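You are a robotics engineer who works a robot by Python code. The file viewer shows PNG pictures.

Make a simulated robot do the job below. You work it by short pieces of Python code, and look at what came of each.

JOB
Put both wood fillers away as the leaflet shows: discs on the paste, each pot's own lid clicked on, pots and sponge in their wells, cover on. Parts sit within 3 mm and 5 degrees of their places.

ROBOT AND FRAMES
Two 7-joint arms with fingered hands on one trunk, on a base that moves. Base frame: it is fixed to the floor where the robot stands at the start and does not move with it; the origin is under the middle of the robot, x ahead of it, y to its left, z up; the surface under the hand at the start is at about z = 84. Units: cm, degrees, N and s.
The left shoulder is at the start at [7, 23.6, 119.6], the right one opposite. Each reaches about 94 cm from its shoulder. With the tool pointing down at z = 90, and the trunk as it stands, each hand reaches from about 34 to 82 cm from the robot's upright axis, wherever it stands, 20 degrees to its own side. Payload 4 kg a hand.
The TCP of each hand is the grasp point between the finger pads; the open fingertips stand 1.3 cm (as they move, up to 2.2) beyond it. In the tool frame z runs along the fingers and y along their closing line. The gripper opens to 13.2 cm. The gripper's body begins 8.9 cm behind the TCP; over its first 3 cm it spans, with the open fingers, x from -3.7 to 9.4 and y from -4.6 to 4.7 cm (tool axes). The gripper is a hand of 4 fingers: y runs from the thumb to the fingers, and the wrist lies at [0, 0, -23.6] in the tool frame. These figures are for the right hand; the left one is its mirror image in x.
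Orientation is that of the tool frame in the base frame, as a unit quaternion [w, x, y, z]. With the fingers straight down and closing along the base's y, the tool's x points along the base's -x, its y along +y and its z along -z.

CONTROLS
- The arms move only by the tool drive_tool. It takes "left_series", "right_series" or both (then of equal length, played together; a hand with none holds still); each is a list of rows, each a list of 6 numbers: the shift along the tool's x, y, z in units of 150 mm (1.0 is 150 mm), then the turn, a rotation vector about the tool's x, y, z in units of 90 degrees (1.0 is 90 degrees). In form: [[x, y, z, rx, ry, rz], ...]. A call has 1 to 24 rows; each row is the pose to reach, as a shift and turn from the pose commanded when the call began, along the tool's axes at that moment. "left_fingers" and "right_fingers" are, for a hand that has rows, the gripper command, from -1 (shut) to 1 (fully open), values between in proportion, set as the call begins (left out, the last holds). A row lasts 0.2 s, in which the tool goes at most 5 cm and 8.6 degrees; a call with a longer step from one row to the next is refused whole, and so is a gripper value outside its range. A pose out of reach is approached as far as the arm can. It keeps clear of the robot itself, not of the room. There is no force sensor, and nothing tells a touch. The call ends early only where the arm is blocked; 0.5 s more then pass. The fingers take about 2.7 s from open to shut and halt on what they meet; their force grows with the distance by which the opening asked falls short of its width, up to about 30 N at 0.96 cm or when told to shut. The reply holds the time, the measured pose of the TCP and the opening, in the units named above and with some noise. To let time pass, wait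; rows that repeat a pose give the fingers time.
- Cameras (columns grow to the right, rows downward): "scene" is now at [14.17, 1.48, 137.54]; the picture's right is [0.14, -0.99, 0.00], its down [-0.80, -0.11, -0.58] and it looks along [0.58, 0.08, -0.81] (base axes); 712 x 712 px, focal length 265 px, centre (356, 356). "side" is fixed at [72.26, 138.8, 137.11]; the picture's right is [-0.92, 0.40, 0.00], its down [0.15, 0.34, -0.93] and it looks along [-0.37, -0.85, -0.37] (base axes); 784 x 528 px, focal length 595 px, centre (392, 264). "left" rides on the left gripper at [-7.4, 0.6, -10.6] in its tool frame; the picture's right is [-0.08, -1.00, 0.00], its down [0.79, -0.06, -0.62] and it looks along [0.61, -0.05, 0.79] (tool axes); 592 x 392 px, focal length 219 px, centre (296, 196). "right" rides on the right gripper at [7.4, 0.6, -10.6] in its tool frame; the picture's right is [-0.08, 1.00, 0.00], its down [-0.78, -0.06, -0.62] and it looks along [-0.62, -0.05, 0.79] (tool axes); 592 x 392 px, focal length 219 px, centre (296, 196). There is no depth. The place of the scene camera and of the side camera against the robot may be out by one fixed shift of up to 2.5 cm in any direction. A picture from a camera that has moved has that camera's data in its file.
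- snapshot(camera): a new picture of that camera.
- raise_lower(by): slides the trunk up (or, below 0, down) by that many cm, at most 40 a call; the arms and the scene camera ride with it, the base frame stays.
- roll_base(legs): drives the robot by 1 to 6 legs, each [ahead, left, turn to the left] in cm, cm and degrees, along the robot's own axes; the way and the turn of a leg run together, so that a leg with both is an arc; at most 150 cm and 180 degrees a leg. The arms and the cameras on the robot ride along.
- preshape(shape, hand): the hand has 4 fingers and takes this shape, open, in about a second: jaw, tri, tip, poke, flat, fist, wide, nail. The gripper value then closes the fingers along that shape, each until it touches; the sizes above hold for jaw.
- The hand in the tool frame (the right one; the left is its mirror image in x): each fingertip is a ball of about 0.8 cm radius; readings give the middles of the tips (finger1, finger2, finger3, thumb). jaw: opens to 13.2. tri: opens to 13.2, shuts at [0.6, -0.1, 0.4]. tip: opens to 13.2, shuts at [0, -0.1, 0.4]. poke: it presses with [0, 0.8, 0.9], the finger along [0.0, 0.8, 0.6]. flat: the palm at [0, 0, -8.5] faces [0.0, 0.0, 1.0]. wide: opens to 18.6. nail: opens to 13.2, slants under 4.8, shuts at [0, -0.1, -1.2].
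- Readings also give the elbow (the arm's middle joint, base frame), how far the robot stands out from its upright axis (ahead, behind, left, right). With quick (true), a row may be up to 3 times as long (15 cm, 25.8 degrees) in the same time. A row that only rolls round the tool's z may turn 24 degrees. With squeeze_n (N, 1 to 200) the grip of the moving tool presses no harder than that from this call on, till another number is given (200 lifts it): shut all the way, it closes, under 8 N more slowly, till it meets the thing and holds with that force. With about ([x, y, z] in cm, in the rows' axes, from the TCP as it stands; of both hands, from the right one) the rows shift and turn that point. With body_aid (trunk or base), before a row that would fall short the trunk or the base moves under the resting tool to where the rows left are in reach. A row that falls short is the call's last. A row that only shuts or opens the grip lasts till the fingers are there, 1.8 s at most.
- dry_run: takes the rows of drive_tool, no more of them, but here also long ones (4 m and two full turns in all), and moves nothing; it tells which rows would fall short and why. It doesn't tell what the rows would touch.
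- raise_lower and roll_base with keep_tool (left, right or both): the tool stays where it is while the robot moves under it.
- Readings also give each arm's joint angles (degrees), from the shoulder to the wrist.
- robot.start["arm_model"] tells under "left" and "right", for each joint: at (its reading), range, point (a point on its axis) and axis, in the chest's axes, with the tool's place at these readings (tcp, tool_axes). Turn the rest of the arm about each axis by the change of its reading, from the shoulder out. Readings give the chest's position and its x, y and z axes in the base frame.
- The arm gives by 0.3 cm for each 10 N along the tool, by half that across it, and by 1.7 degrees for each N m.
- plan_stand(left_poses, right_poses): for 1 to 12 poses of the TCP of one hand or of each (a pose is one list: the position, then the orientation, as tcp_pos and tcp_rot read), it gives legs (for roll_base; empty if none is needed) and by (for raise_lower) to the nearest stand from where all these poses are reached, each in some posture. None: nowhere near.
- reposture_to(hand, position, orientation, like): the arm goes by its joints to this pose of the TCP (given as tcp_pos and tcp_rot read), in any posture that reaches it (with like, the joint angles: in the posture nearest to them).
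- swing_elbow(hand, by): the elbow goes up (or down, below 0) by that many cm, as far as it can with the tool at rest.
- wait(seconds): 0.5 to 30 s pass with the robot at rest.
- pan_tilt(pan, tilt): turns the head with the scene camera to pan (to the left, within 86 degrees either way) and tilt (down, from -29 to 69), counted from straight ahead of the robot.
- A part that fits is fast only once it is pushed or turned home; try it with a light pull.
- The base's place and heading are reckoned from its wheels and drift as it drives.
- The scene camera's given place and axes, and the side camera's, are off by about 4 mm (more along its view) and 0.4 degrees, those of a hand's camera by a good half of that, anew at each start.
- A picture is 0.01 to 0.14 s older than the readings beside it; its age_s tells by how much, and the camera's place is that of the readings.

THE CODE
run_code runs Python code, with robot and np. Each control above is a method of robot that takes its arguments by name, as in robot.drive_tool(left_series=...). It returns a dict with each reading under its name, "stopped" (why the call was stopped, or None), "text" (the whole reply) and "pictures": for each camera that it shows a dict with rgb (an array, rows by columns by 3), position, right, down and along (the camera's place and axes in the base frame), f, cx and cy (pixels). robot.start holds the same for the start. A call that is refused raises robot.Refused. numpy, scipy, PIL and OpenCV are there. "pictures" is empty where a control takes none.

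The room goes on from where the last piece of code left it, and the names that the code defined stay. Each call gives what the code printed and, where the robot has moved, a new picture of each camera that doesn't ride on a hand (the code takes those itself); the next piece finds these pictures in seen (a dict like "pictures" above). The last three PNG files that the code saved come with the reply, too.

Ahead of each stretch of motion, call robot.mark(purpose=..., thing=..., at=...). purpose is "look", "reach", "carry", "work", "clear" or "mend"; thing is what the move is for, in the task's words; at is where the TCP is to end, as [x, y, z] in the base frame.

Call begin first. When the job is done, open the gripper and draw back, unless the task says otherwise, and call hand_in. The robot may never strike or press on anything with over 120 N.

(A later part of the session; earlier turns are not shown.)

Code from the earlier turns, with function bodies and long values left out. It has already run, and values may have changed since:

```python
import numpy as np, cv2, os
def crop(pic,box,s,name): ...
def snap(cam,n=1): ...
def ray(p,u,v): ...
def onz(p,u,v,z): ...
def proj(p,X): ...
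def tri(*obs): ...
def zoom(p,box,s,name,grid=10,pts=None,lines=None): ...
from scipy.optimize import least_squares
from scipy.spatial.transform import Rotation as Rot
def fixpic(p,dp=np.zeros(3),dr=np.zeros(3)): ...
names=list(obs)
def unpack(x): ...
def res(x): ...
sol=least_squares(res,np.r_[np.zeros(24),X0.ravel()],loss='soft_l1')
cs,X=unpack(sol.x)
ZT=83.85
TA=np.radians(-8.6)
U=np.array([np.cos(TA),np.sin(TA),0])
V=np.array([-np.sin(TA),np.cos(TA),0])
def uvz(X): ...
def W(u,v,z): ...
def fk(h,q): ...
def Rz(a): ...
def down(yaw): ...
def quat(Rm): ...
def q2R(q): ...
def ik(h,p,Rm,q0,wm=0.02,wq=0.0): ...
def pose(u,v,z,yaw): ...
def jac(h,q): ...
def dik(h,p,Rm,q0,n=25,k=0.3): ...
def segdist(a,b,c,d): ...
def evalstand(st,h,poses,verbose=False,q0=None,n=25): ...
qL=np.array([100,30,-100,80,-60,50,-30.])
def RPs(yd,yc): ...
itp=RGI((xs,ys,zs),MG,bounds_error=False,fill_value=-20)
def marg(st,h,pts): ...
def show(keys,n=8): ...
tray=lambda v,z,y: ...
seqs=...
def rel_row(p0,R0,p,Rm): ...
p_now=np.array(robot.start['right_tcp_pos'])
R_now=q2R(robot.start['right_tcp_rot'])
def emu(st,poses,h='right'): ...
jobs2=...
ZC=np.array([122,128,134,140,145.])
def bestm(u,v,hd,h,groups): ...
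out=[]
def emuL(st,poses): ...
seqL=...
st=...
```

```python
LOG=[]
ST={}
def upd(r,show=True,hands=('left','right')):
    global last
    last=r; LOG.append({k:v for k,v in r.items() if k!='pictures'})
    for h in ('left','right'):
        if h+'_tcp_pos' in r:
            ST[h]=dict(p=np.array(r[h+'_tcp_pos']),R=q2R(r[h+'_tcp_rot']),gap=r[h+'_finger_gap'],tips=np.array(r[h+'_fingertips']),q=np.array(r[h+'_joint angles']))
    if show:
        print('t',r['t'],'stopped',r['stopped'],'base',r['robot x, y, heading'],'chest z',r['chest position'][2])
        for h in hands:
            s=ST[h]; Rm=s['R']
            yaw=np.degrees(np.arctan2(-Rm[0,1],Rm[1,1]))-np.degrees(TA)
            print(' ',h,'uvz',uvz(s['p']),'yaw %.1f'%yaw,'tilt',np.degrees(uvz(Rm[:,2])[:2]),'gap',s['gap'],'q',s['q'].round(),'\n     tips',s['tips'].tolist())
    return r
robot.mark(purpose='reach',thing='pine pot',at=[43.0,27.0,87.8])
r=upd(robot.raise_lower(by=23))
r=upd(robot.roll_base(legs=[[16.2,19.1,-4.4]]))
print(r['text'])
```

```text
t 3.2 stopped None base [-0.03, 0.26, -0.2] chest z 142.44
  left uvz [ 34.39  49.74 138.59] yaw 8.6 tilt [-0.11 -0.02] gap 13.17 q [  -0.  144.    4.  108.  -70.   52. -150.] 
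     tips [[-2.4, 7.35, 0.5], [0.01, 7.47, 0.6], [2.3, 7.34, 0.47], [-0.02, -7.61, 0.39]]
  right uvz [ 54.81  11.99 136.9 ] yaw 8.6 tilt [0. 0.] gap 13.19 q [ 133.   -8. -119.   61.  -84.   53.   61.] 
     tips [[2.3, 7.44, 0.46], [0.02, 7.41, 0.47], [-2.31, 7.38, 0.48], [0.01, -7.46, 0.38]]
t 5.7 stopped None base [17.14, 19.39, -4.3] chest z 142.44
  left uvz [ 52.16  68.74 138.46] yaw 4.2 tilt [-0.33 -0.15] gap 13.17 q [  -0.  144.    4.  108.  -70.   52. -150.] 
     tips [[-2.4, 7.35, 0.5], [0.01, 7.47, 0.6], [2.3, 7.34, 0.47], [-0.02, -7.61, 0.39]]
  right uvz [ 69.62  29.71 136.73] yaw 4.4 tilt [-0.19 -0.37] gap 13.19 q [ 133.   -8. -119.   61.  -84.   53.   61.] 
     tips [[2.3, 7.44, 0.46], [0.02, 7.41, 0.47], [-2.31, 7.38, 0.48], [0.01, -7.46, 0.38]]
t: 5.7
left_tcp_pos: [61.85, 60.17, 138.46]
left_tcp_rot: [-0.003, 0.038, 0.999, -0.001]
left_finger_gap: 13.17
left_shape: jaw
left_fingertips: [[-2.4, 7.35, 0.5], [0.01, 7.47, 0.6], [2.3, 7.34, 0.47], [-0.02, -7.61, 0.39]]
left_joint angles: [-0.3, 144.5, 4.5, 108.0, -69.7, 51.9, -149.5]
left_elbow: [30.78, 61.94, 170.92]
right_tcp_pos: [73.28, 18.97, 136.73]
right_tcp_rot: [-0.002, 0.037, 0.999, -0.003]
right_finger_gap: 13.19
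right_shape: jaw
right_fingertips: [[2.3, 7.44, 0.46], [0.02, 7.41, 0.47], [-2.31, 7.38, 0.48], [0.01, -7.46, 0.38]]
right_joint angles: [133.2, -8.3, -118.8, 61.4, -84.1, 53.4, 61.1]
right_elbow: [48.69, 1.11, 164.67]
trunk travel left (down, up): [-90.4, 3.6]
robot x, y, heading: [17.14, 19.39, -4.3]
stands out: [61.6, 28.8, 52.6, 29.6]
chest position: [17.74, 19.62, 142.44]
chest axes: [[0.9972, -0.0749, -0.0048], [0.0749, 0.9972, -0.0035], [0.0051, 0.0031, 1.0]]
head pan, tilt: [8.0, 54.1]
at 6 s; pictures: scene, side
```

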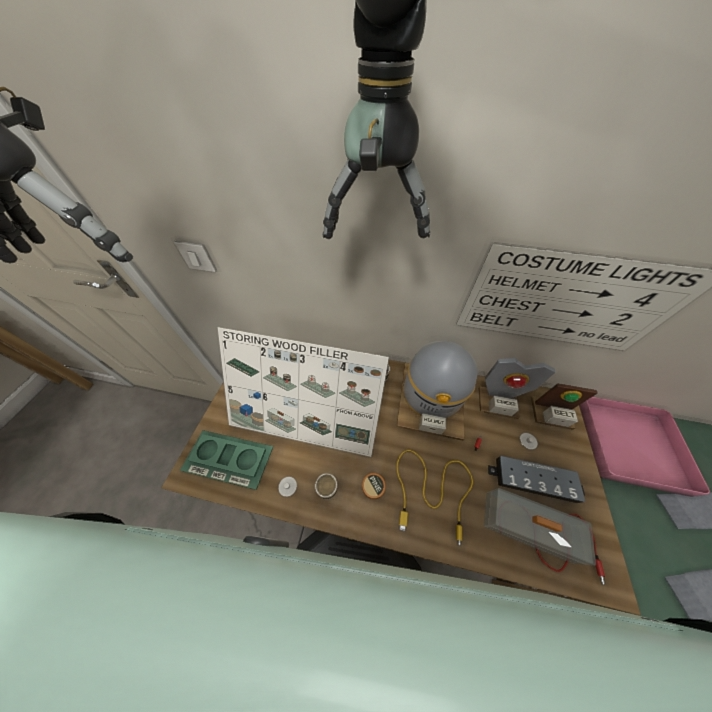

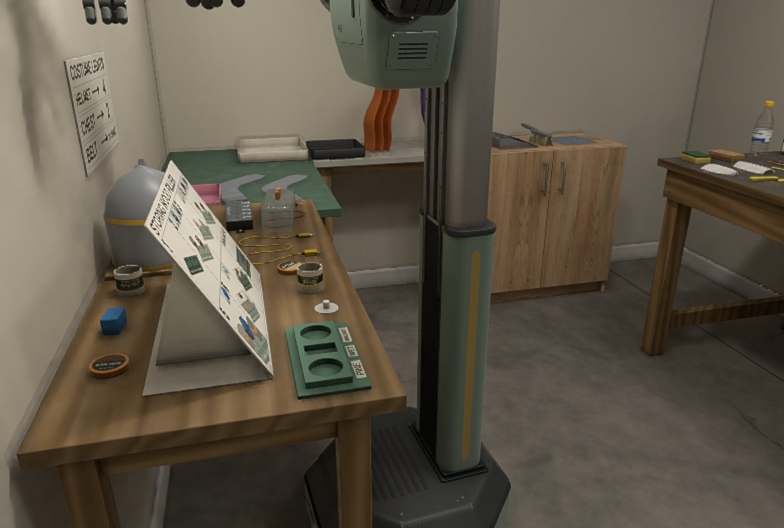

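```python
CAL={'scene':(sol.x[0:3].copy(),sol.x[3:6].copy()),'side':(sol.x[6:9].copy(),sol.x[9:12].copy())}
S1=fixpic(snap('scene',6),*CAL['scene']); R1=fixpic(snap('right',5)); L1=fixpic(snap('left',5))
XP=dict(zip(names,X))
zoom(S1,(150,400,420,530),5,'a.png',pts=[proj(S1,x) for x in X])
zoom(R1,(180,0,592,200),3.4,'b.png',grid=20,pts=[proj(R1,x) for x in X]+[proj(R1,W(75.2,41.6,86.6)),proj(R1,W(73.8,56,84.9))])
zoom(L1,(150,0,592,220),3.1,'c.png',grid=20,pts=[proj(L1,x) for x in X])
```

```text
at 6 s; pictures: a.png, b.png, c.png
```

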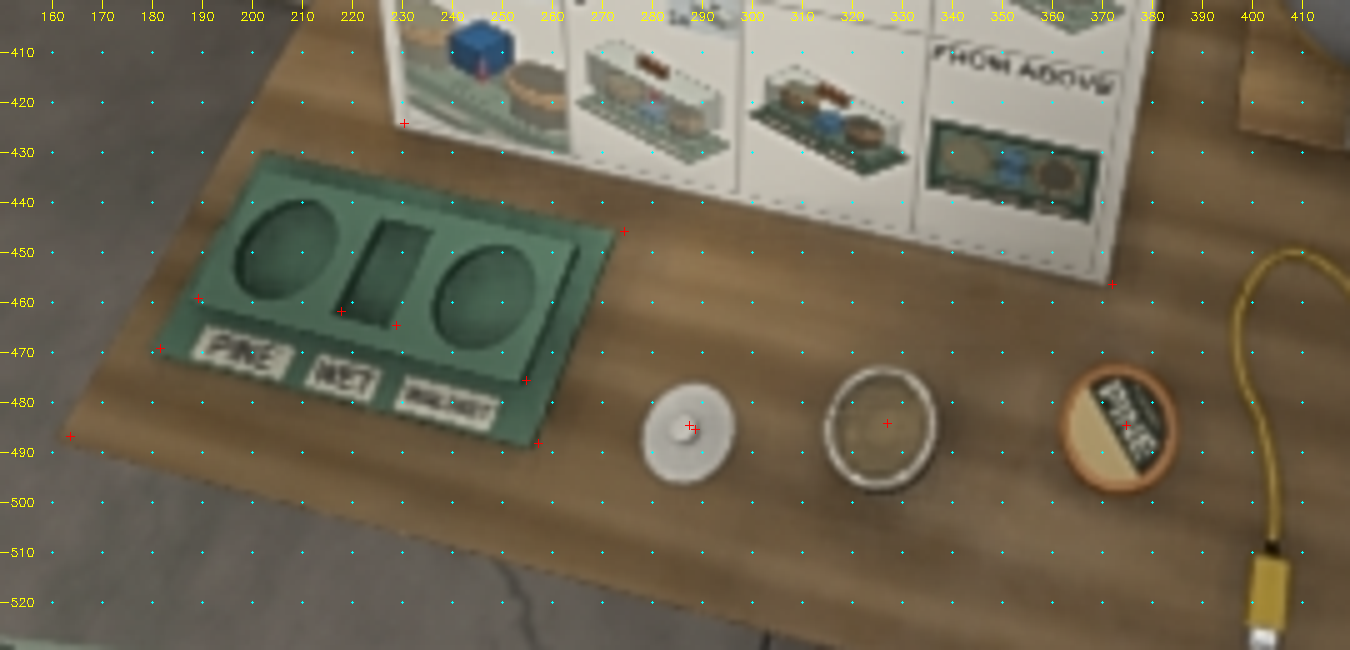

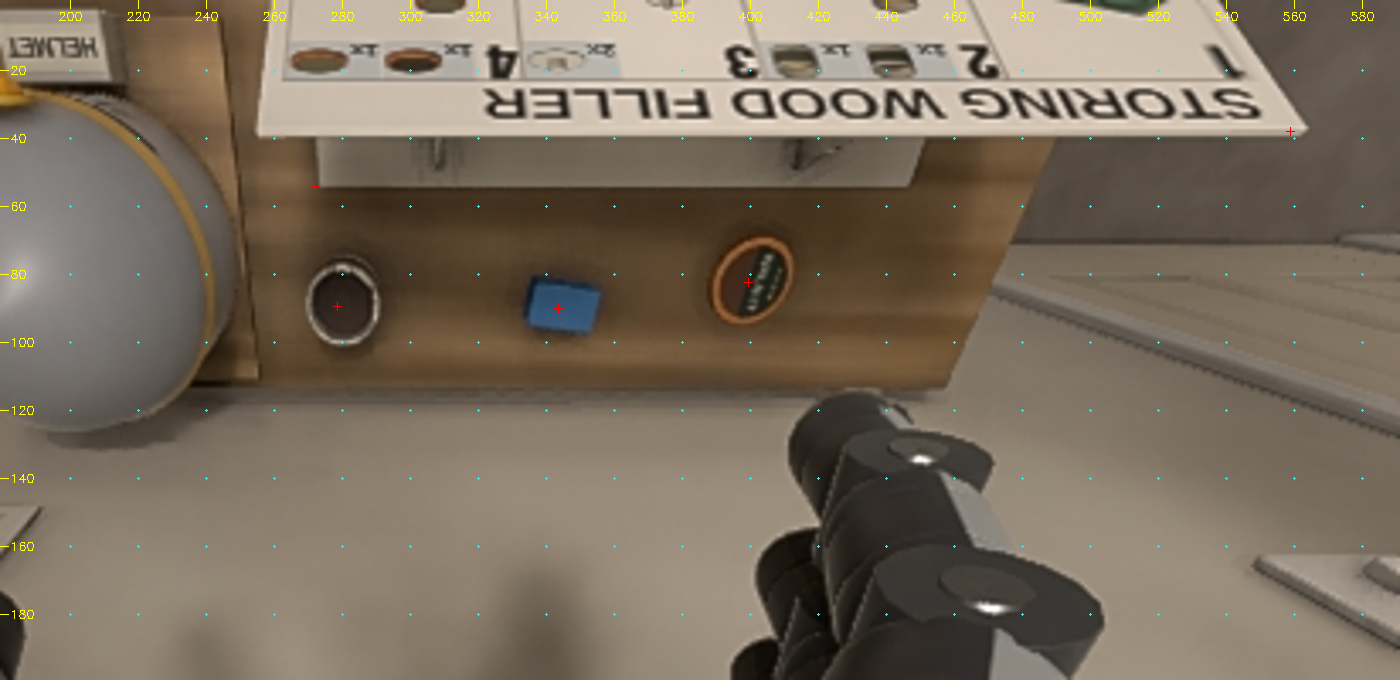

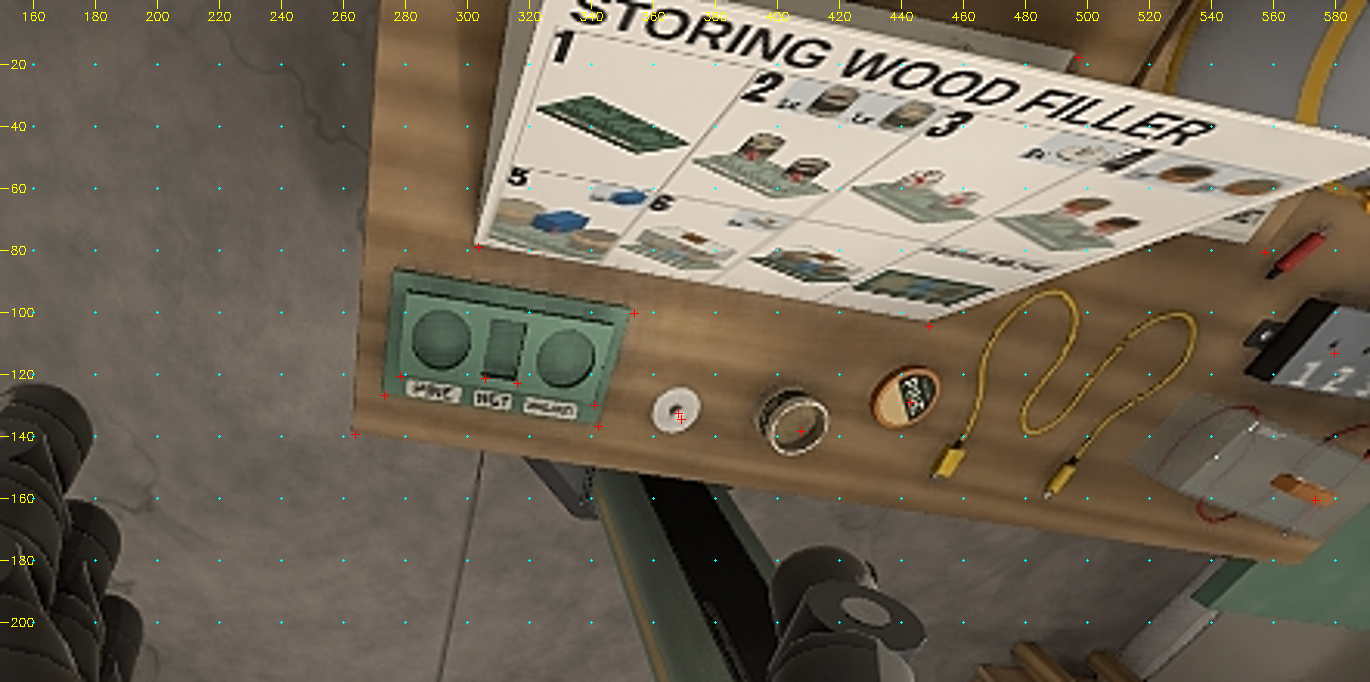

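```python
def DT(yaw): return down(yaw+np.degrees(TA))
def dense(P0,Y0,wps,rad):
    pts=[np.r_[P0,Y0]]+[np.r_[np.array(w[:3],float),w[3]] for w in wps]
    out=[pts[0]]
    for i in range(1,len(pts)):
        if i<len(pts)-1:
            a,b,c=pts[i-1],pts[i],pts[i+1]
            la=np.linalg.norm((b-a)[:3])+1e-6; lc=np.linalg.norm((c-b)[:3])+1e-6
            r=rad[i-1] if hasattr(rad,'__len__') else rad
            s=b+(a-b)*min(r/la,0.5 if i>1 else 0.9); e=b+(c-b)*min(r/lc,0.5 if i<len(pts)-2 else 0.9)
            out+=list(np.linspace(out[-1],s,40)[1:])
            for t in np.linspace(0,1,40)[1:]: out.append((1-t)**2*s+2*t*(1-t)*b+t*t*e)
        else: out+=list(np.linspace(out[-1],pts[i],40)[1:])
    return np.array(out)
def yaw_of(Rm): return np.degrees(np.arctan2(-Rm[0,1],Rm[1,1]))-np.degrees(TA)
def plan(h,wps,v=4.3,w=7.8,rad=5,ramp=(2,2.5),N=None,tilt=None):
    # wps: (u,v,z,yaw) in the table's frame; returns list of (p,R)
    s=ST[h]; y0=yaw_of(s['R']); y0+=360*np.round((wps[0][3]-y0)/360)
    Dn=dense(uvz(s['p']),y0,wps,rad)
    d=np.diff(Dn,axis=0); c=np.r_[0,np.cumsum(np.maximum(np.linalg.norm(d[:,:3],axis=1)/v,np.abs(d[:,3])/w)+1e-9)]
    Ltot=c[-1]
    def prof(n):
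        k=np.arange(n)+0.5; sp=np.minimum(1,np.minimum(k/max(ramp[0],1e-3),(n-k)/max(ramp[1],1e-3))); return sp
    n=1
    while prof(n).sum()<Ltot: n+=1
    if N: n=max(n,N)
    sp=prof(n); ss=np.cumsum(sp)/sp.sum()*Ltot
    E0=Rot.from_matrix(s['R']@DT(y0).T).as_rotvec(); E1=np.zeros(3) if tilt is None else np.asarray(tilt)
    out=[]
    for x in ss:
        g=np.array([np.interp(x,c,Dn[:,j]) for j in range(4)]); f=x/Ltot
        out.append((W(*g[:3]),Rot.from_rotvec(E0*(1-f)+E1*f).as_matrix()@DT(g[3])))
    return out
def rows_of(h,poses): return [rel_row(ST[h]['p'],ST[h]['R'],p,Rm) for p,Rm in poses]
def dry(h,poses):
    rows=rows_of(h,poses)
    if len(rows)>24: rows=[rows[int(round(i))] for i in np.linspace(0,len(rows)-1,24)]
    return robot.dry_run(**{h+'_series':rows})['text'].split('\n')[0]
def gcmd(gap): return float(np.clip(gap/13.2*2-1,-1,1))
def run(h,poses,fingers=None,show=True,check=True,**kw):
    if check:
        t=dry(h,poses)
        if 'every row is in reach' not in t: print('DRY',t); raise RuntimeError('not in reach')
    k=int(np.ceil(len(poses)/24)); m=int(np.ceil(len(poses)/k))
    for i in range(k):
        a={h+'_series':rows_of(h,poses[i*m:(i+1)*m])}
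        if fingers is not None and i==0: a[h+'_fingers']=fingers
        r=upd(robot.drive_tool(**a,**kw),show and i==k-1,(h,))
        if r['stopped']: print('STOP',r['text']); break
    return r
pl=plan('right',[(62,12,128,2),(59.5,-15,113,0),(60.5,-19.1,99,0)],rad=12)
print(len(pl),dry('right',pl))
robot.mark(purpose='reach',thing='far disc',at=list(W(60.5,-19.1,99)))
r=run('right',pl)
```

```text
18 every row is in reach
t 10.3 stopped None base [17.12, 19.37, -4.3] chest z 142.38
  right uvz [ 60.17 -19.14  99.07] yaw -0.0 tilt [0.1  0.24] gap 13.19 q [  98.   72. -123.  106.  -65.   -4.   36.] 
     tips [[2.3, 7.44, 0.46], [0.02, 7.41, 0.47], [-2.31, 7.38, 0.48], [0.01, -7.46, 0.38]]
at 10 s; pictures: scene, side
```

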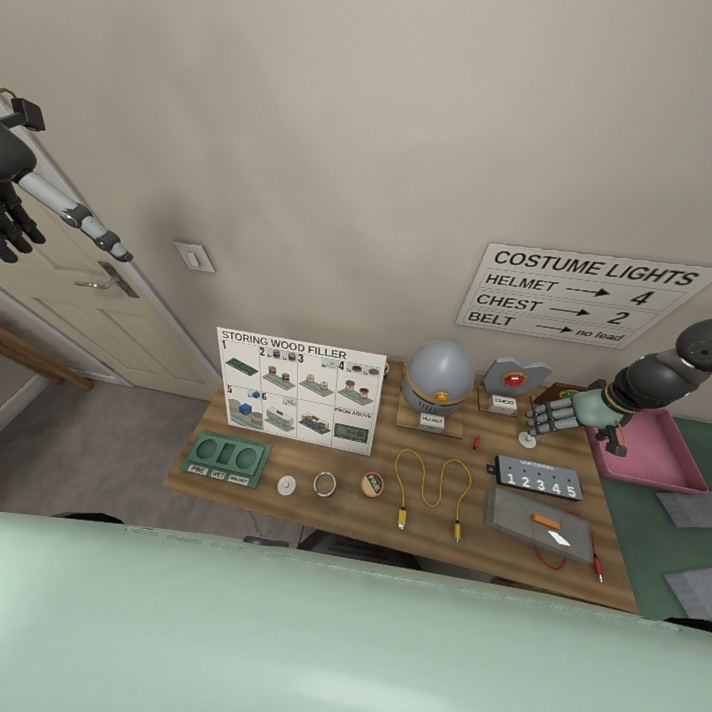

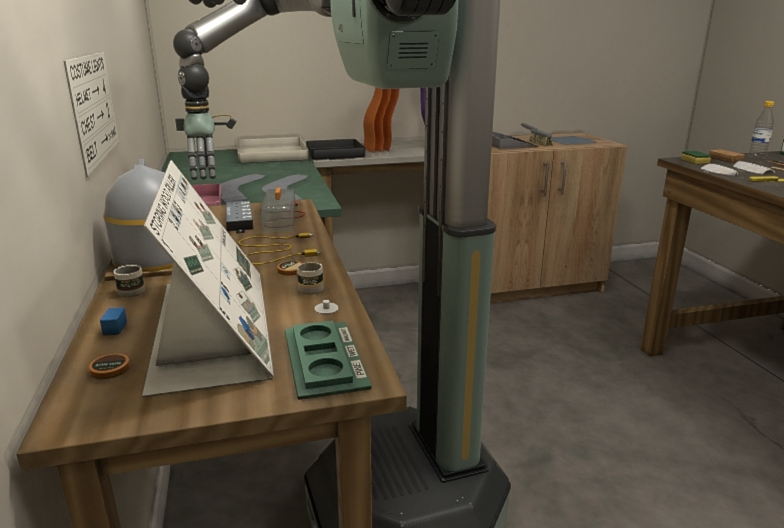

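```python
def chest(): 
    return np.array(last['chest position']),np.array(last['chest axes']).T
for wps in ([(44,62,108,70),(39,45,99,100),(38.3,33.5,96,110),(38.3,33.5,87.8,110)],[(42,66,100,70),(39,45,97,100),(38.3,33.5,96,110),(38.3,33.5,87.8,110)],[(52,50,120,70),(44,35,104,100),(38.3,33.5,96,110),(38.3,33.5,87.8,110)]):
    pl=plan('left',wps,rad=10); print(len(pl),dry('left',pl))
    pl=plan('left',wps+[(38.3,33.5,94,110),(41,67.5,96,110),(41,67.5,88,110),(41,67.5,97,110),(56,45,113,100),(74.5,27,115,90),(74.5,25.2,87.8,90)],rad=10); print(len(pl),dry('left',pl))
C,RC=chest()
qT,err,mg,_=dik('left',RC.T@(W(38.8,33.5,97)-C),RC.T@DT(110),[85,24,-120,135,-70,-28,40]); print(qT,err)
for f in np.linspace(0,1,11):
    q=ST['left']['q']*(1-f)+qT*f; pp,RR,P_=fk('left',q)
    print(uvz(RC@pp+C).round(),uvz(RC@RR[:,2]),uvz(RC@P_[3]+C).round())
```

```text
20 left hand would fall short: row 15, 16, 17, 18, 19, 20 (row 15: joint 1, 2, 4 at its end (1 is at the shoulder); short by 4.0 cm and 5.0 degrees; another posture of the arm reaches the last pose; with body_aid the robot looks for a place from which the rows are in reach)
49 left hand would fall short: row 7, 8, 9, 10, 11, 19, 20, 21, 22, 23, 24 (row 7: joint 1, 2, 4 at its end (1 is at the shoulder); short by 1.6 cm and 2.0 degrees; another posture of the arm reaches the last pose; with body_aid the robot looks for a place from which the rows are in reach)
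20 left hand would fall short: row 14, 15, 16, 17, 18, 19, 20 (row 14: joint 1, 2 at its end (1 is at the shoulder); short by 0.5 cm and 1.0 degrees; another posture of the arm reaches the last pose; with body_aid the robot looks for a place from which the rows are in reach)
50 left hand would fall short: row 8, 9, 10, 11, 12, 19, 20, 21, 22, 23, 24 (row 8: joint 1, 2 at its end (1 is at the shoulder); short by 7.8 cm and 9.0 degrees; another posture of the arm reaches the last pose; with body_aid the robot looks for a place from which the rows are in reach)
20 left hand would fall short: row 14, 15, 16, 17, 18, 19, 20 (row 14: joint 1, 2 at its end (1 is at the shoulder); short by 3.4 cm and 5.0 degrees; another posture of the arm reaches the last pose; with body_aid the robot looks for a place from which the rows are in reach)
49 left hand would fall short: row 7, 8, 9, 10, 11, 12, 19, 20, 21, 22, 23, 24 (row 7: joint 1, 2 at its end (1 is at the shoulder); short by 3.9 cm and 5.0 degrees; another posture of the arm reaches the last pose; with body_aid the robot looks for a place from which the rows are in reach)
[  85.16   19.3  -120.94  135.49  -69.07  -26.01   38.27] 2.996136284254974e-08
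[ 52.  68. 139.] [ 0.  0. -1.] [ 21.  65. 171.]
[ 48.  73. 132.] [ 0.04 -0.1  -0.99] [ 17.  71. 166.]
[ 46.  74. 124.] [ 0.05 -0.21 -0.98] [ 15.  76. 159.]
[ 45.  70. 116.] [ 0.03 -0.32 -0.95] [ 15.  79. 151.]
[ 45.  62. 109.] [-0.02 -0.41 -0.91] [ 18.  80. 144.]
[ 45.  53. 104.] [-0.09 -0.46 -0.88] [ 23.  80. 138.]
[ 45.  45. 101.] [-0.16 -0.45 -0.88] [ 29.  78. 134.]
[ 43.  37. 100.] [-0.21 -0.39 -0.9 ] [ 36.  74. 132.]
[40. 33. 99.] [-0.21 -0.28 -0.94] [ 42.  69. 132.]
[39. 32. 98.] [-0.14 -0.14 -0.98] [ 48.  63. 134.]
[39. 34. 97.] [-0.  0. -1.] [ 52.  57. 138.]
at 10 s; pictures: scene, side
```

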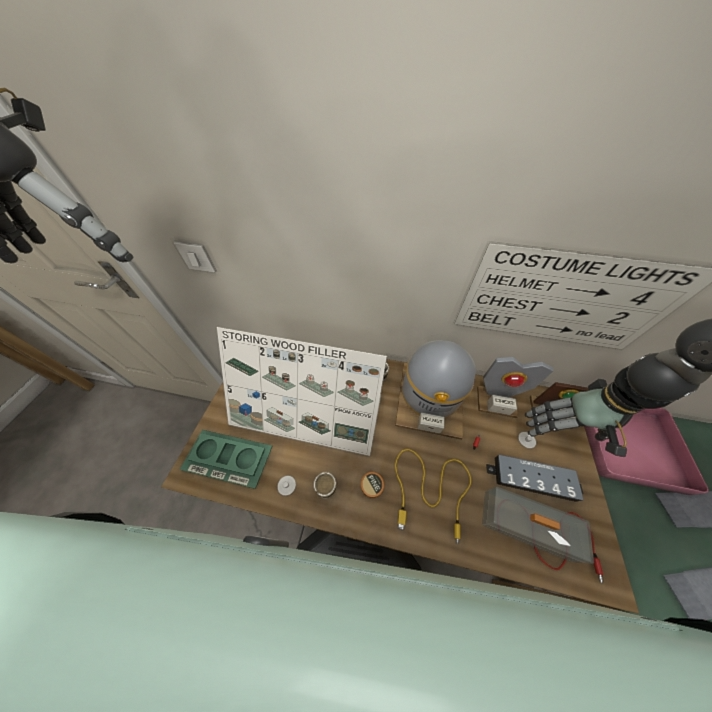

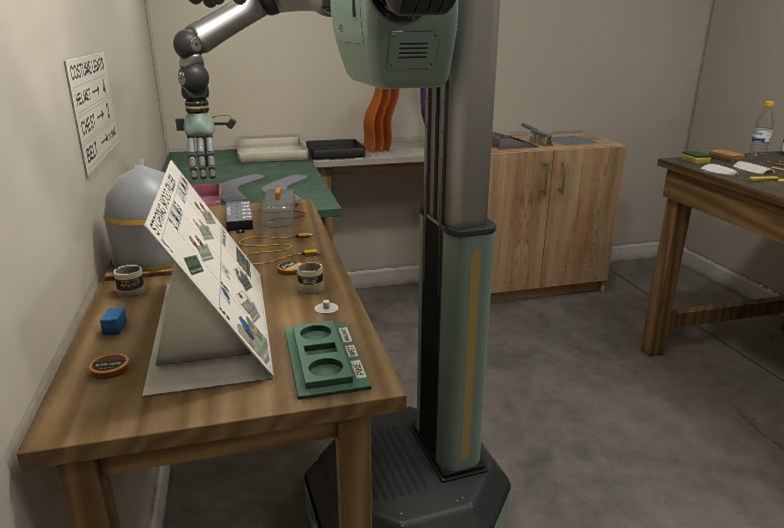

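```python
tgt=W(38.3,33.5,96.5)
qT,err,mg,_=dik('left',RC.T@(tgt-C),RC.T@DT(90),[85,24,-120,135,-70,-28,20]); print(qT,err)
robot.mark(purpose='reach',thing='pine pot',at=list(W(38.3,33.5,87.8)))
r=upd(robot.reposture_to(hand='left',position=list(tgt),orientation=quat(DT(90)),like=list(qT)))
PICS={}
def lsnap(name,h='left',n=5):
    p=fixpic(snap(h,n)); p['tcp']=ST[h]['p'].copy(); p['R']=ST[h]['R'].copy(); p['tips']=ST[h]['tips'].copy(); p['hand']=h; PICS[name]=p; return p
p=lsnap('pp_hover')
zoom(p,(0,0,592,392),2.3,'a.png',grid=20,pts=[proj(p,x) for x in X])
```

```text
[  84.02   19.04 -121.3   135.4   -69.25  -27.26   18.56] 3.575776871260084e-08
t 16.1 stopped None base [17.12, 19.37, -4.3] chest z 142.44
  left uvz [38.32 33.45 96.56] yaw 89.7 tilt [ 0.01 -0.16] gap 13.17 q [  83.   20. -120.  136.  -71.  -28.   19.] 
     tips [[-2.4, 7.35, 0.5], [0.01, 7.47, 0.6], [2.3, 7.34, 0.47], [-0.02, -7.61, 0.39]]
  right uvz [ 60.16 -19.25  98.98] yaw -0.1 tilt [0.2  0.36] gap 13.19 q [  99.   73. -123.  106.  -65.   -4.   36.] 
     tips [[2.3, 7.44, 0.46], [0.02, 7.41, 0.47], [-2.31, 7.38, 0.48], [0.01, -7.46, 0.38]]
at 16 s; pictures: scene, side, a.png
```

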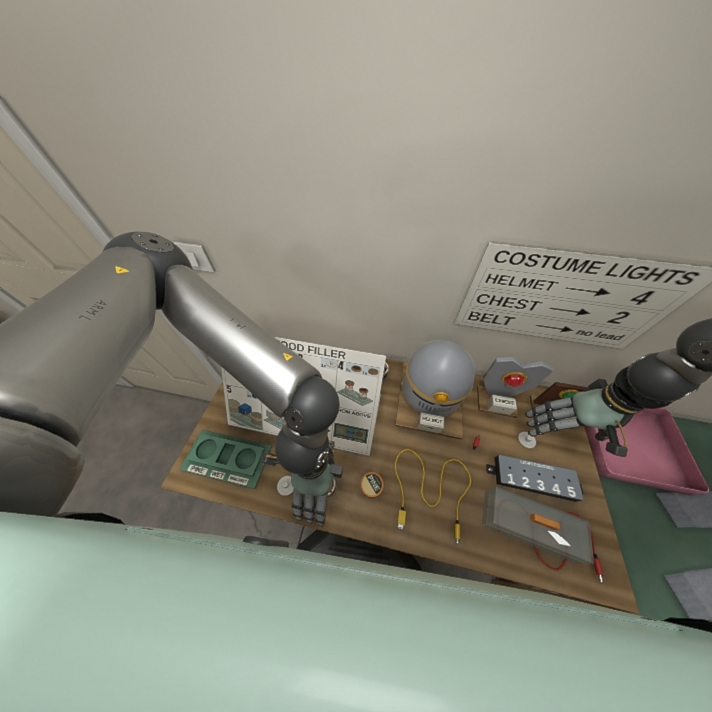

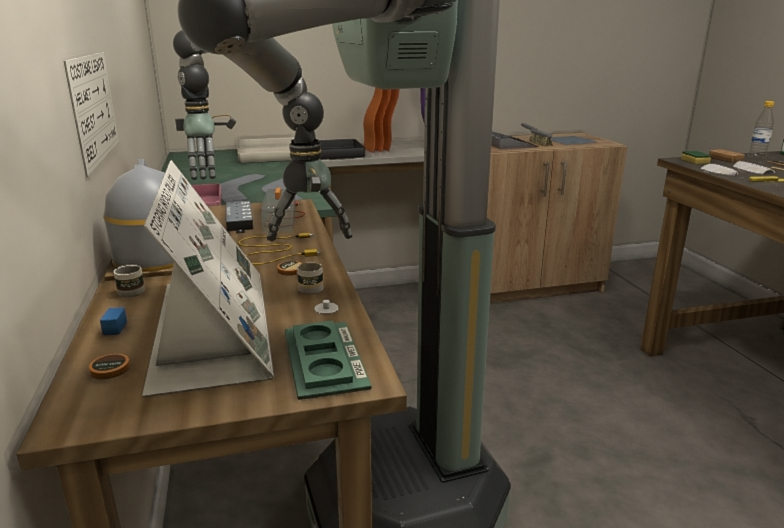

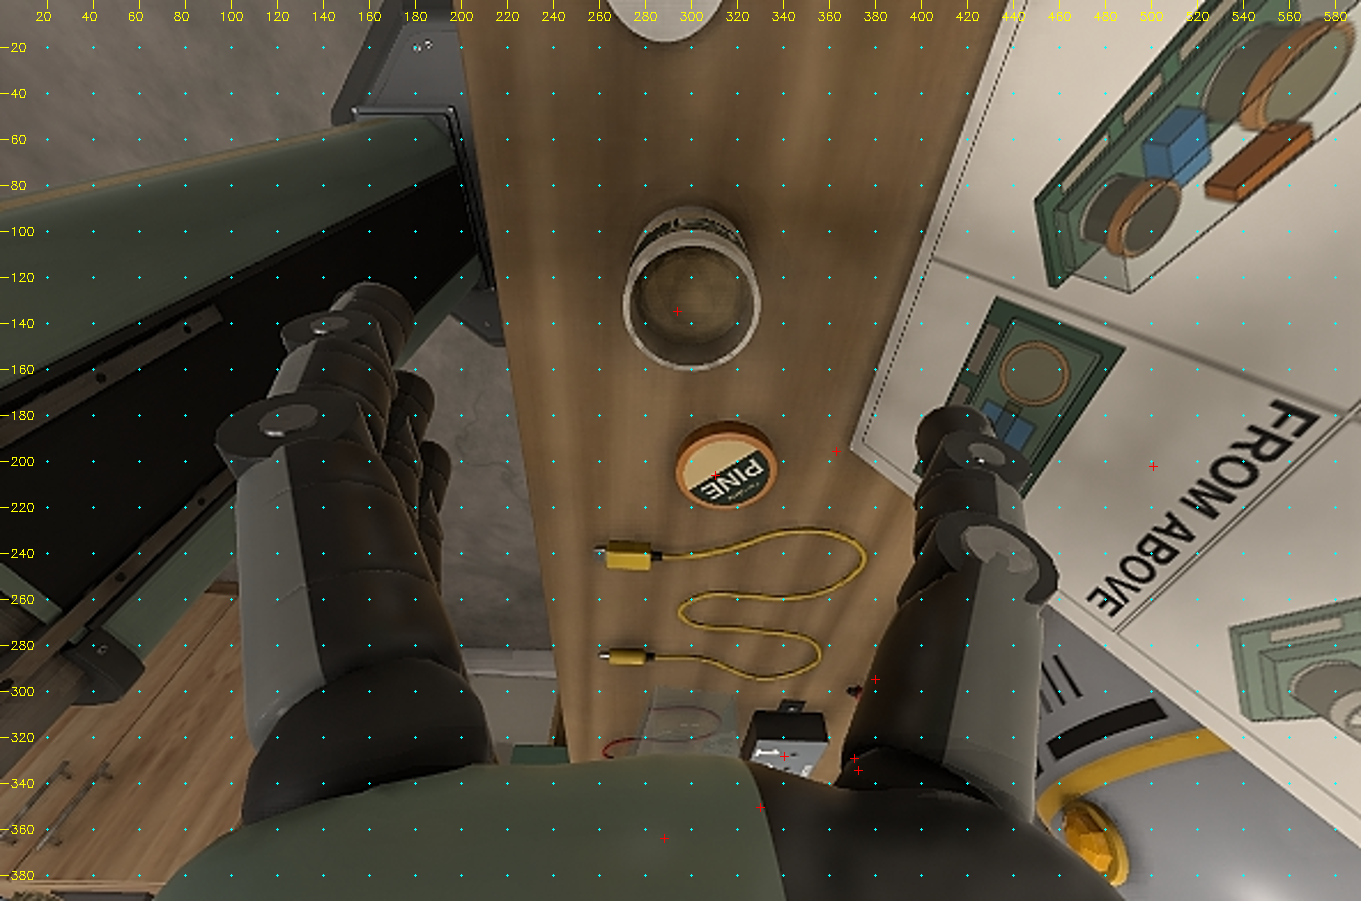

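```python
from scipy.ndimage import map_coordinates, gaussian_filter1d
def circ(c,r,n=72,a0=0,a1=360):
    a=np.radians(np.linspace(a0,a1,n,endpoint=(a1-a0<360)))
    return W(*c)+r*(np.cos(a)[:,None]*U+np.sin(a)[:,None]*V)
def samp(p,px):
    im=p['rgb'].astype(float); sh=px.shape[:-1]
    return np.stack([map_coordinates(im[...,k],[px[...,1].ravel(),px[...,0].ravel()],order=1,mode='nearest').reshape(sh) for k in range(3)],-1)
def edges(p,c,r,mode,w=0.35,angs=None,chan=(1/3,1/3,1/3),thr=0):
    # mode: 'fall' (darker outside), 'rise', 'ridge', 'any'
    if angs is None: angs=np.arange(0,360,5)
    a=np.radians(np.asarray(angs,float)); rs=np.linspace(r-w,r+w,41)
    dirs=np.cos(a)[:,None]*U+np.sin(a)[:,None]*V
    Xs=W(*c)+dirs[:,None,:]*rs[None,:,None]; px=proj(p,Xs); col=samp(p,px)
    step=np.linalg.norm(px[:,1]-px[:,0],axis=1).mean(); sg=max(0.6/step,0.8)
    g=col@np.array(chan)
    if mode=='ridge': sc=gaussian_filter1d(g,sg,axis=1)
    elif mode=='any': sc=np.linalg.norm(gaussian_filter1d(col,sg,axis=1,order=1),axis=2)/step
    else: sc=gaussian_filter1d(g,sg,axis=1,order=1)*(-1 if mode=='fall' else 1)/step
    out=[]; H,Wd=p['rgb'].shape[:2]
    for i in range(len(a)):
        j=sc[i].argmax()
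        if j<2 or j>38 or sc[i,j]<thr: continue
        d=0.5*(sc[i,j-1]-sc[i,j+1])/(sc[i,j-1]-2*sc[i,j]+sc[i,j+1]-1e-9)
        e=px[i,j]+(px[i,j+1]-px[i,j-1])/2*d
        if 1<e[0]<Wd-2 and 1<e[1]<H-2: out.append(e)
    return np.array(out)
def back(p,E,z):
    d=p['along']+np.outer((E[:,0]-p['cx'])/p['f'],p['right'])+np.outer((E[:,1]-p['cy'])/p['f'],p['down'])
    Xw=p['position']+d*((z-p['position'][2])/d[:,2])[:,None]
    return np.c_[Xw@U,Xw@V]
def fitc(p,E,z,r=None):
    Q=back(p,E,z); c0=Q.mean(0)
    A=np.c_[2*Q,np.ones(len(Q))]; s=np.linalg.lstsq(A,(Q**2).sum(1),rcond=None)[0]; c0=s[:2]; r0=np.sqrt(s[2]+c0@c0)
    f=lambda x:np.linalg.norm(Q-x[:2],axis=1)-(x[2] if r is None else r)
    s=least_squares(f,np.r_[c0,r0],loss='cauchy',f_scale=0.03)
    return s.x[:2],(s.x[2] if r is None else r),np.median(np.abs(f(s.x)))
def findc(p,c,r,mode,w=0.35,it=3,fixr=False,**k):
    c=np.array(c,float)
    for i in range(it):
        E=edges(p,c,r,mode,w=w if i==0 else min(w,0.22),**k); cc,r,e=fitc(p,E,c[2],r if fixr else None); c[:2]=cc
    return c,r,e,E
def cl(p,c,r): 
    q=proj(p,circ(c,r)); return np.r_[q,q[:1]]
p=PICS['pp_hover']
c0=uvz(onz(p,300,133,88.7)); print(c0)
c,r_,e,E=findc(p,c0,2.6,'ridge'); print(c,r_,e,len(E))
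c2,r2,e,E2=findc(p,c,r_+0.13,'fall',w=0.2,angs=np.arange(160,380,5)); print(c2,r2,e)
c3,r3,e,E3=findc(p,c,r_-0.13,'rise',w=0.2); print(c3,r3,e)
cL,rL,e,EL=findc(p,uvz(onz(p,315.5,203,84.9)),2.45,'rise',w=0.25,chan=(1,0,-1)); print('lid',cL,rL,e)
zoom(p,(255,80,355,230),7,'a.png',lines=[cl(p,c2,r2),cl(p,c3,r3),cl(p,[c[0],c[1],ZT],r2),cl(p,cL,rL)])
zoom(p,(255,80,355,230),7,'b.png')
```

```text
[38.97 33.36 88.7 ]
[39.01 33.22 88.7 ] 2.513556095619255 0.009240442999319143 71
[39.02 33.23 88.7 ] 2.628488675490976 0.007729628341069272
[39.01 33.22 88.7 ] 2.39192319498842 0.010021634678968994
lid [42.12 21.91 84.9 ] 2.452222359252871 0.012304005845489074
at 16 s; pictures: a.png, b.png
```

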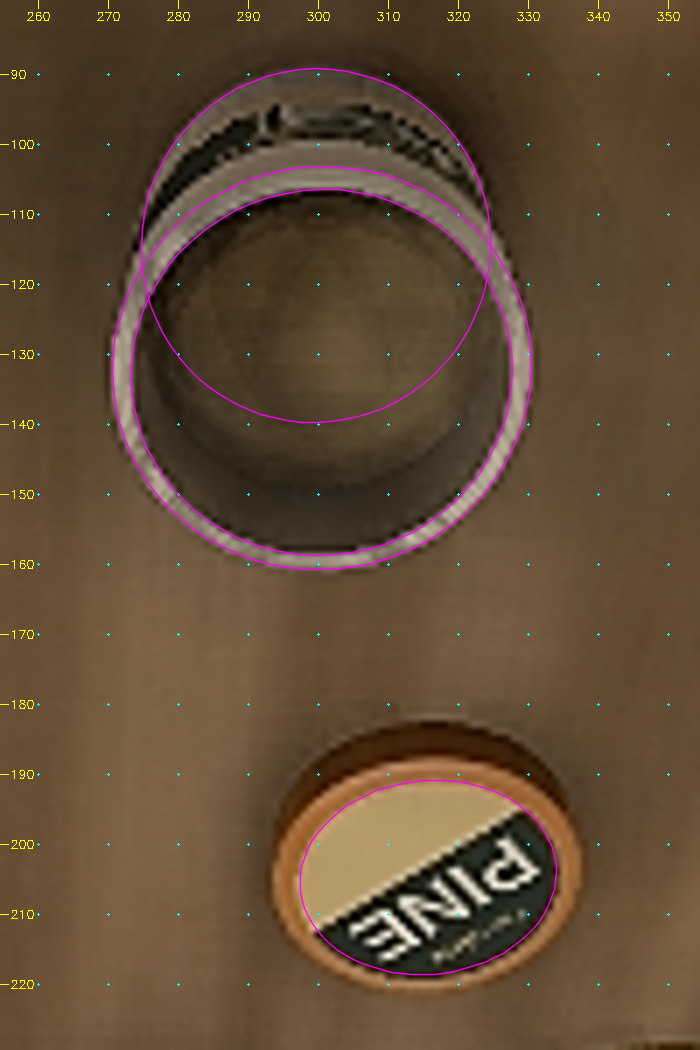

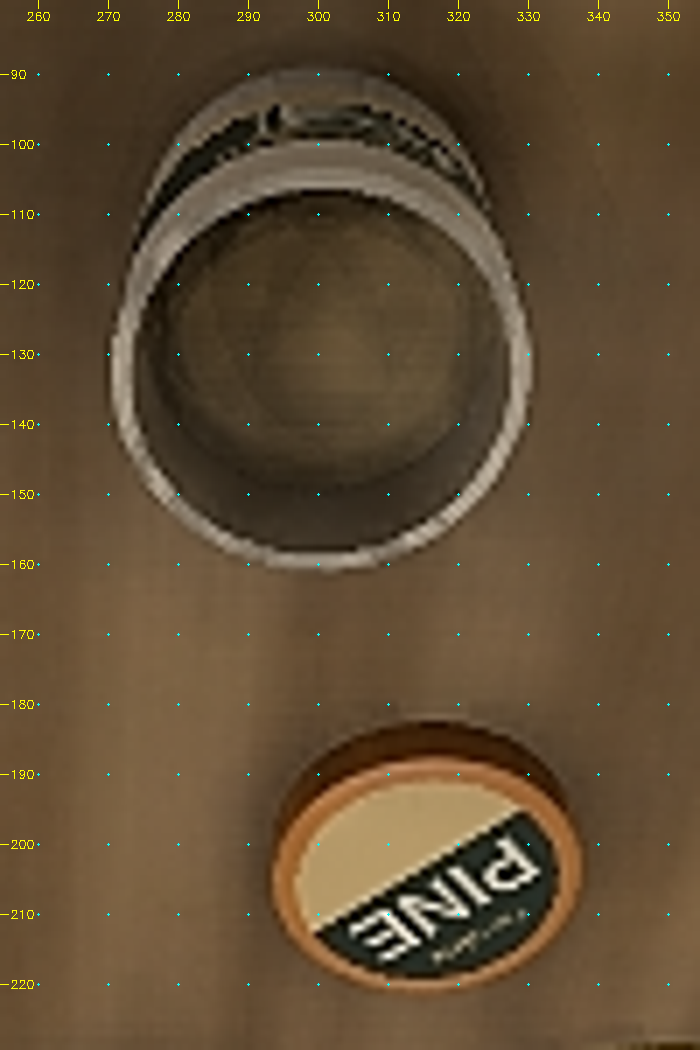

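```python
pl=plan('left',[(39.0,33.25,93,90),(39.0,33.25,87.9,90)],v=2.0,rad=3,N=7)
r=run('left',pl,fingers=gcmd(7.2))
p=lsnap('pp_pre')
def tipc(p,i):
    c=p['tcp']+p['R']@p['tips'][i]; d=c-p['position']; d/=np.linalg.norm(d)
    a=np.cross(d,[0,0,1.]); a/=np.linalg.norm(a); b=np.cross(d,a); t=np.linspace(0,2*np.pi,40)
    return proj(p,c+0.8*(np.cos(t)[:,None]*a+np.sin(t)[:,None]*b))
c,r_,e,E=findc(p,[39.0,33.22,88.7],2.51,'ridge'); print(c,r_,e,len(E))
zoom(p,(170,90,430,300),5,'a.png',lines=[cl(p,[39.01,33.22,88.7],2.63),cl(p,[39.01,33.22,ZT],2.63)]+[tipc(p,i) for i in range(4)])
```

```text
t 18.0 stopped None base [17.12, 19.37, -4.3] chest z 142.39
  left uvz [38.87 33.27 87.81] yaw 90.2 tilt [-0.09  0.07] gap 7.31 q [  73.   20. -126.  122.  -61.  -35.    4.] 
     tips [[-2.3, 4.29, 0.53], [0.08, 4.32, 0.55], [2.3, 4.31, 0.45], [0.07, -4.7, 0.37]]
[38.92 33.32 88.7 ] 2.4971560778150454 0.013861677546768814 52
at 18 s; pictures: scene, side, a.png
```

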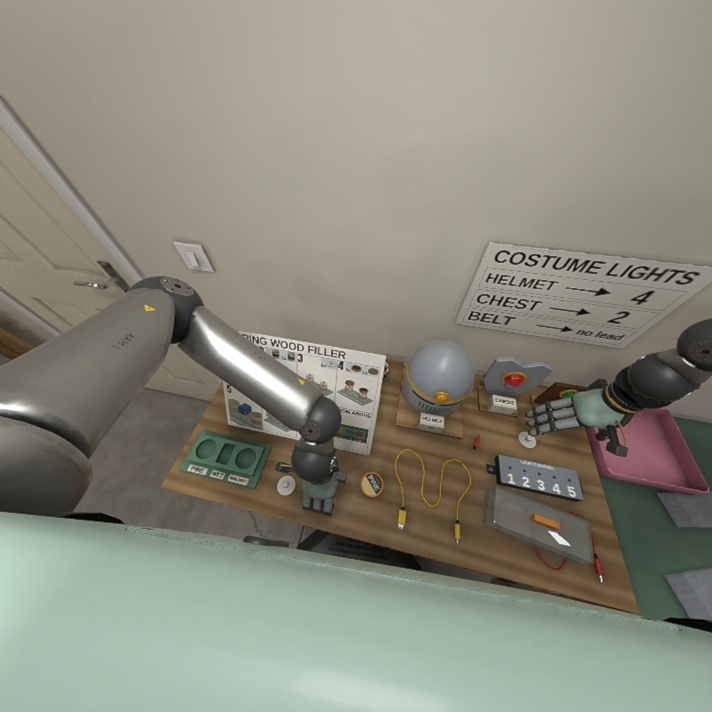

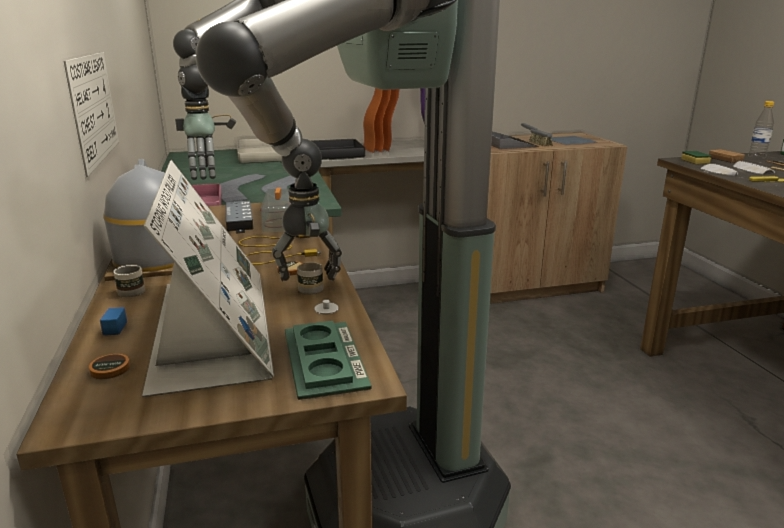

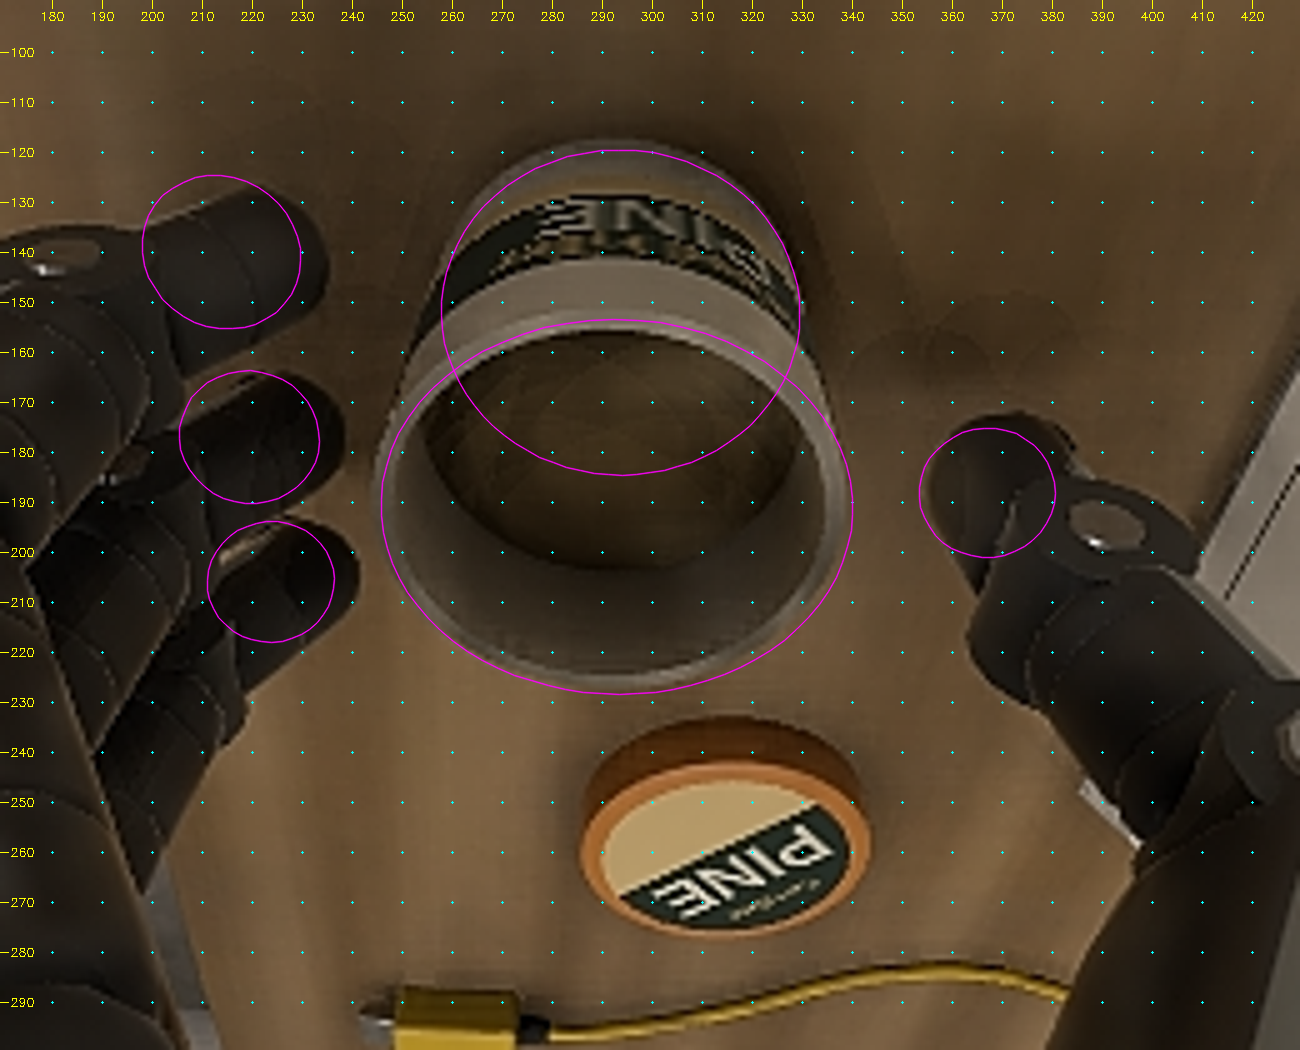

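```python
def grip(h,val,shift=(0,0,0),n=2,show=True,**kw):
    d=ST[h]['R'].T@W(*shift)/15
    rows=[list(d)+[0,0,0]]*n
    return upd(robot.drive_tool(**{h+'_series':rows,h+'_fingers':val},**kw),show,(h,))
r=grip('left',-1,(-0.25,0,0),squeeze_n=12)
p=lsnap('pp_grip')
c,r_,e,E=findc(p,[38.9,33.3,88.7],2.40,'rise'); print(c,r_,e,len(E))
zoom(p,(170,90,430,300),5,'a.png',lines=[cl(p,c,r_)]+[tipc(p,i) for i in range(4)])
zoom(seen['side'],(260,200,360,320),8,'b.png')
```

```text
t 18.9 stopped None base [17.12, 19.37, -4.3] chest z 142.39
  left uvz [38.78 33.31 87.8 ] yaw 90.2 tilt [-0.09  0.07] gap 5.1 q [  73.   20. -126.  122.  -61.  -35.    5.] 
     tips [[-2.27, 3.31, 0.5], [0.07, 3.41, 0.49], [2.3, 3.28, 0.44], [-0.01, -3.7, 0.4]]
[38.97 33.25 88.7 ] 2.4003311965664116 0.007009133373807597 72
at 19 s; pictures: scene, side, a.png, b.png
```

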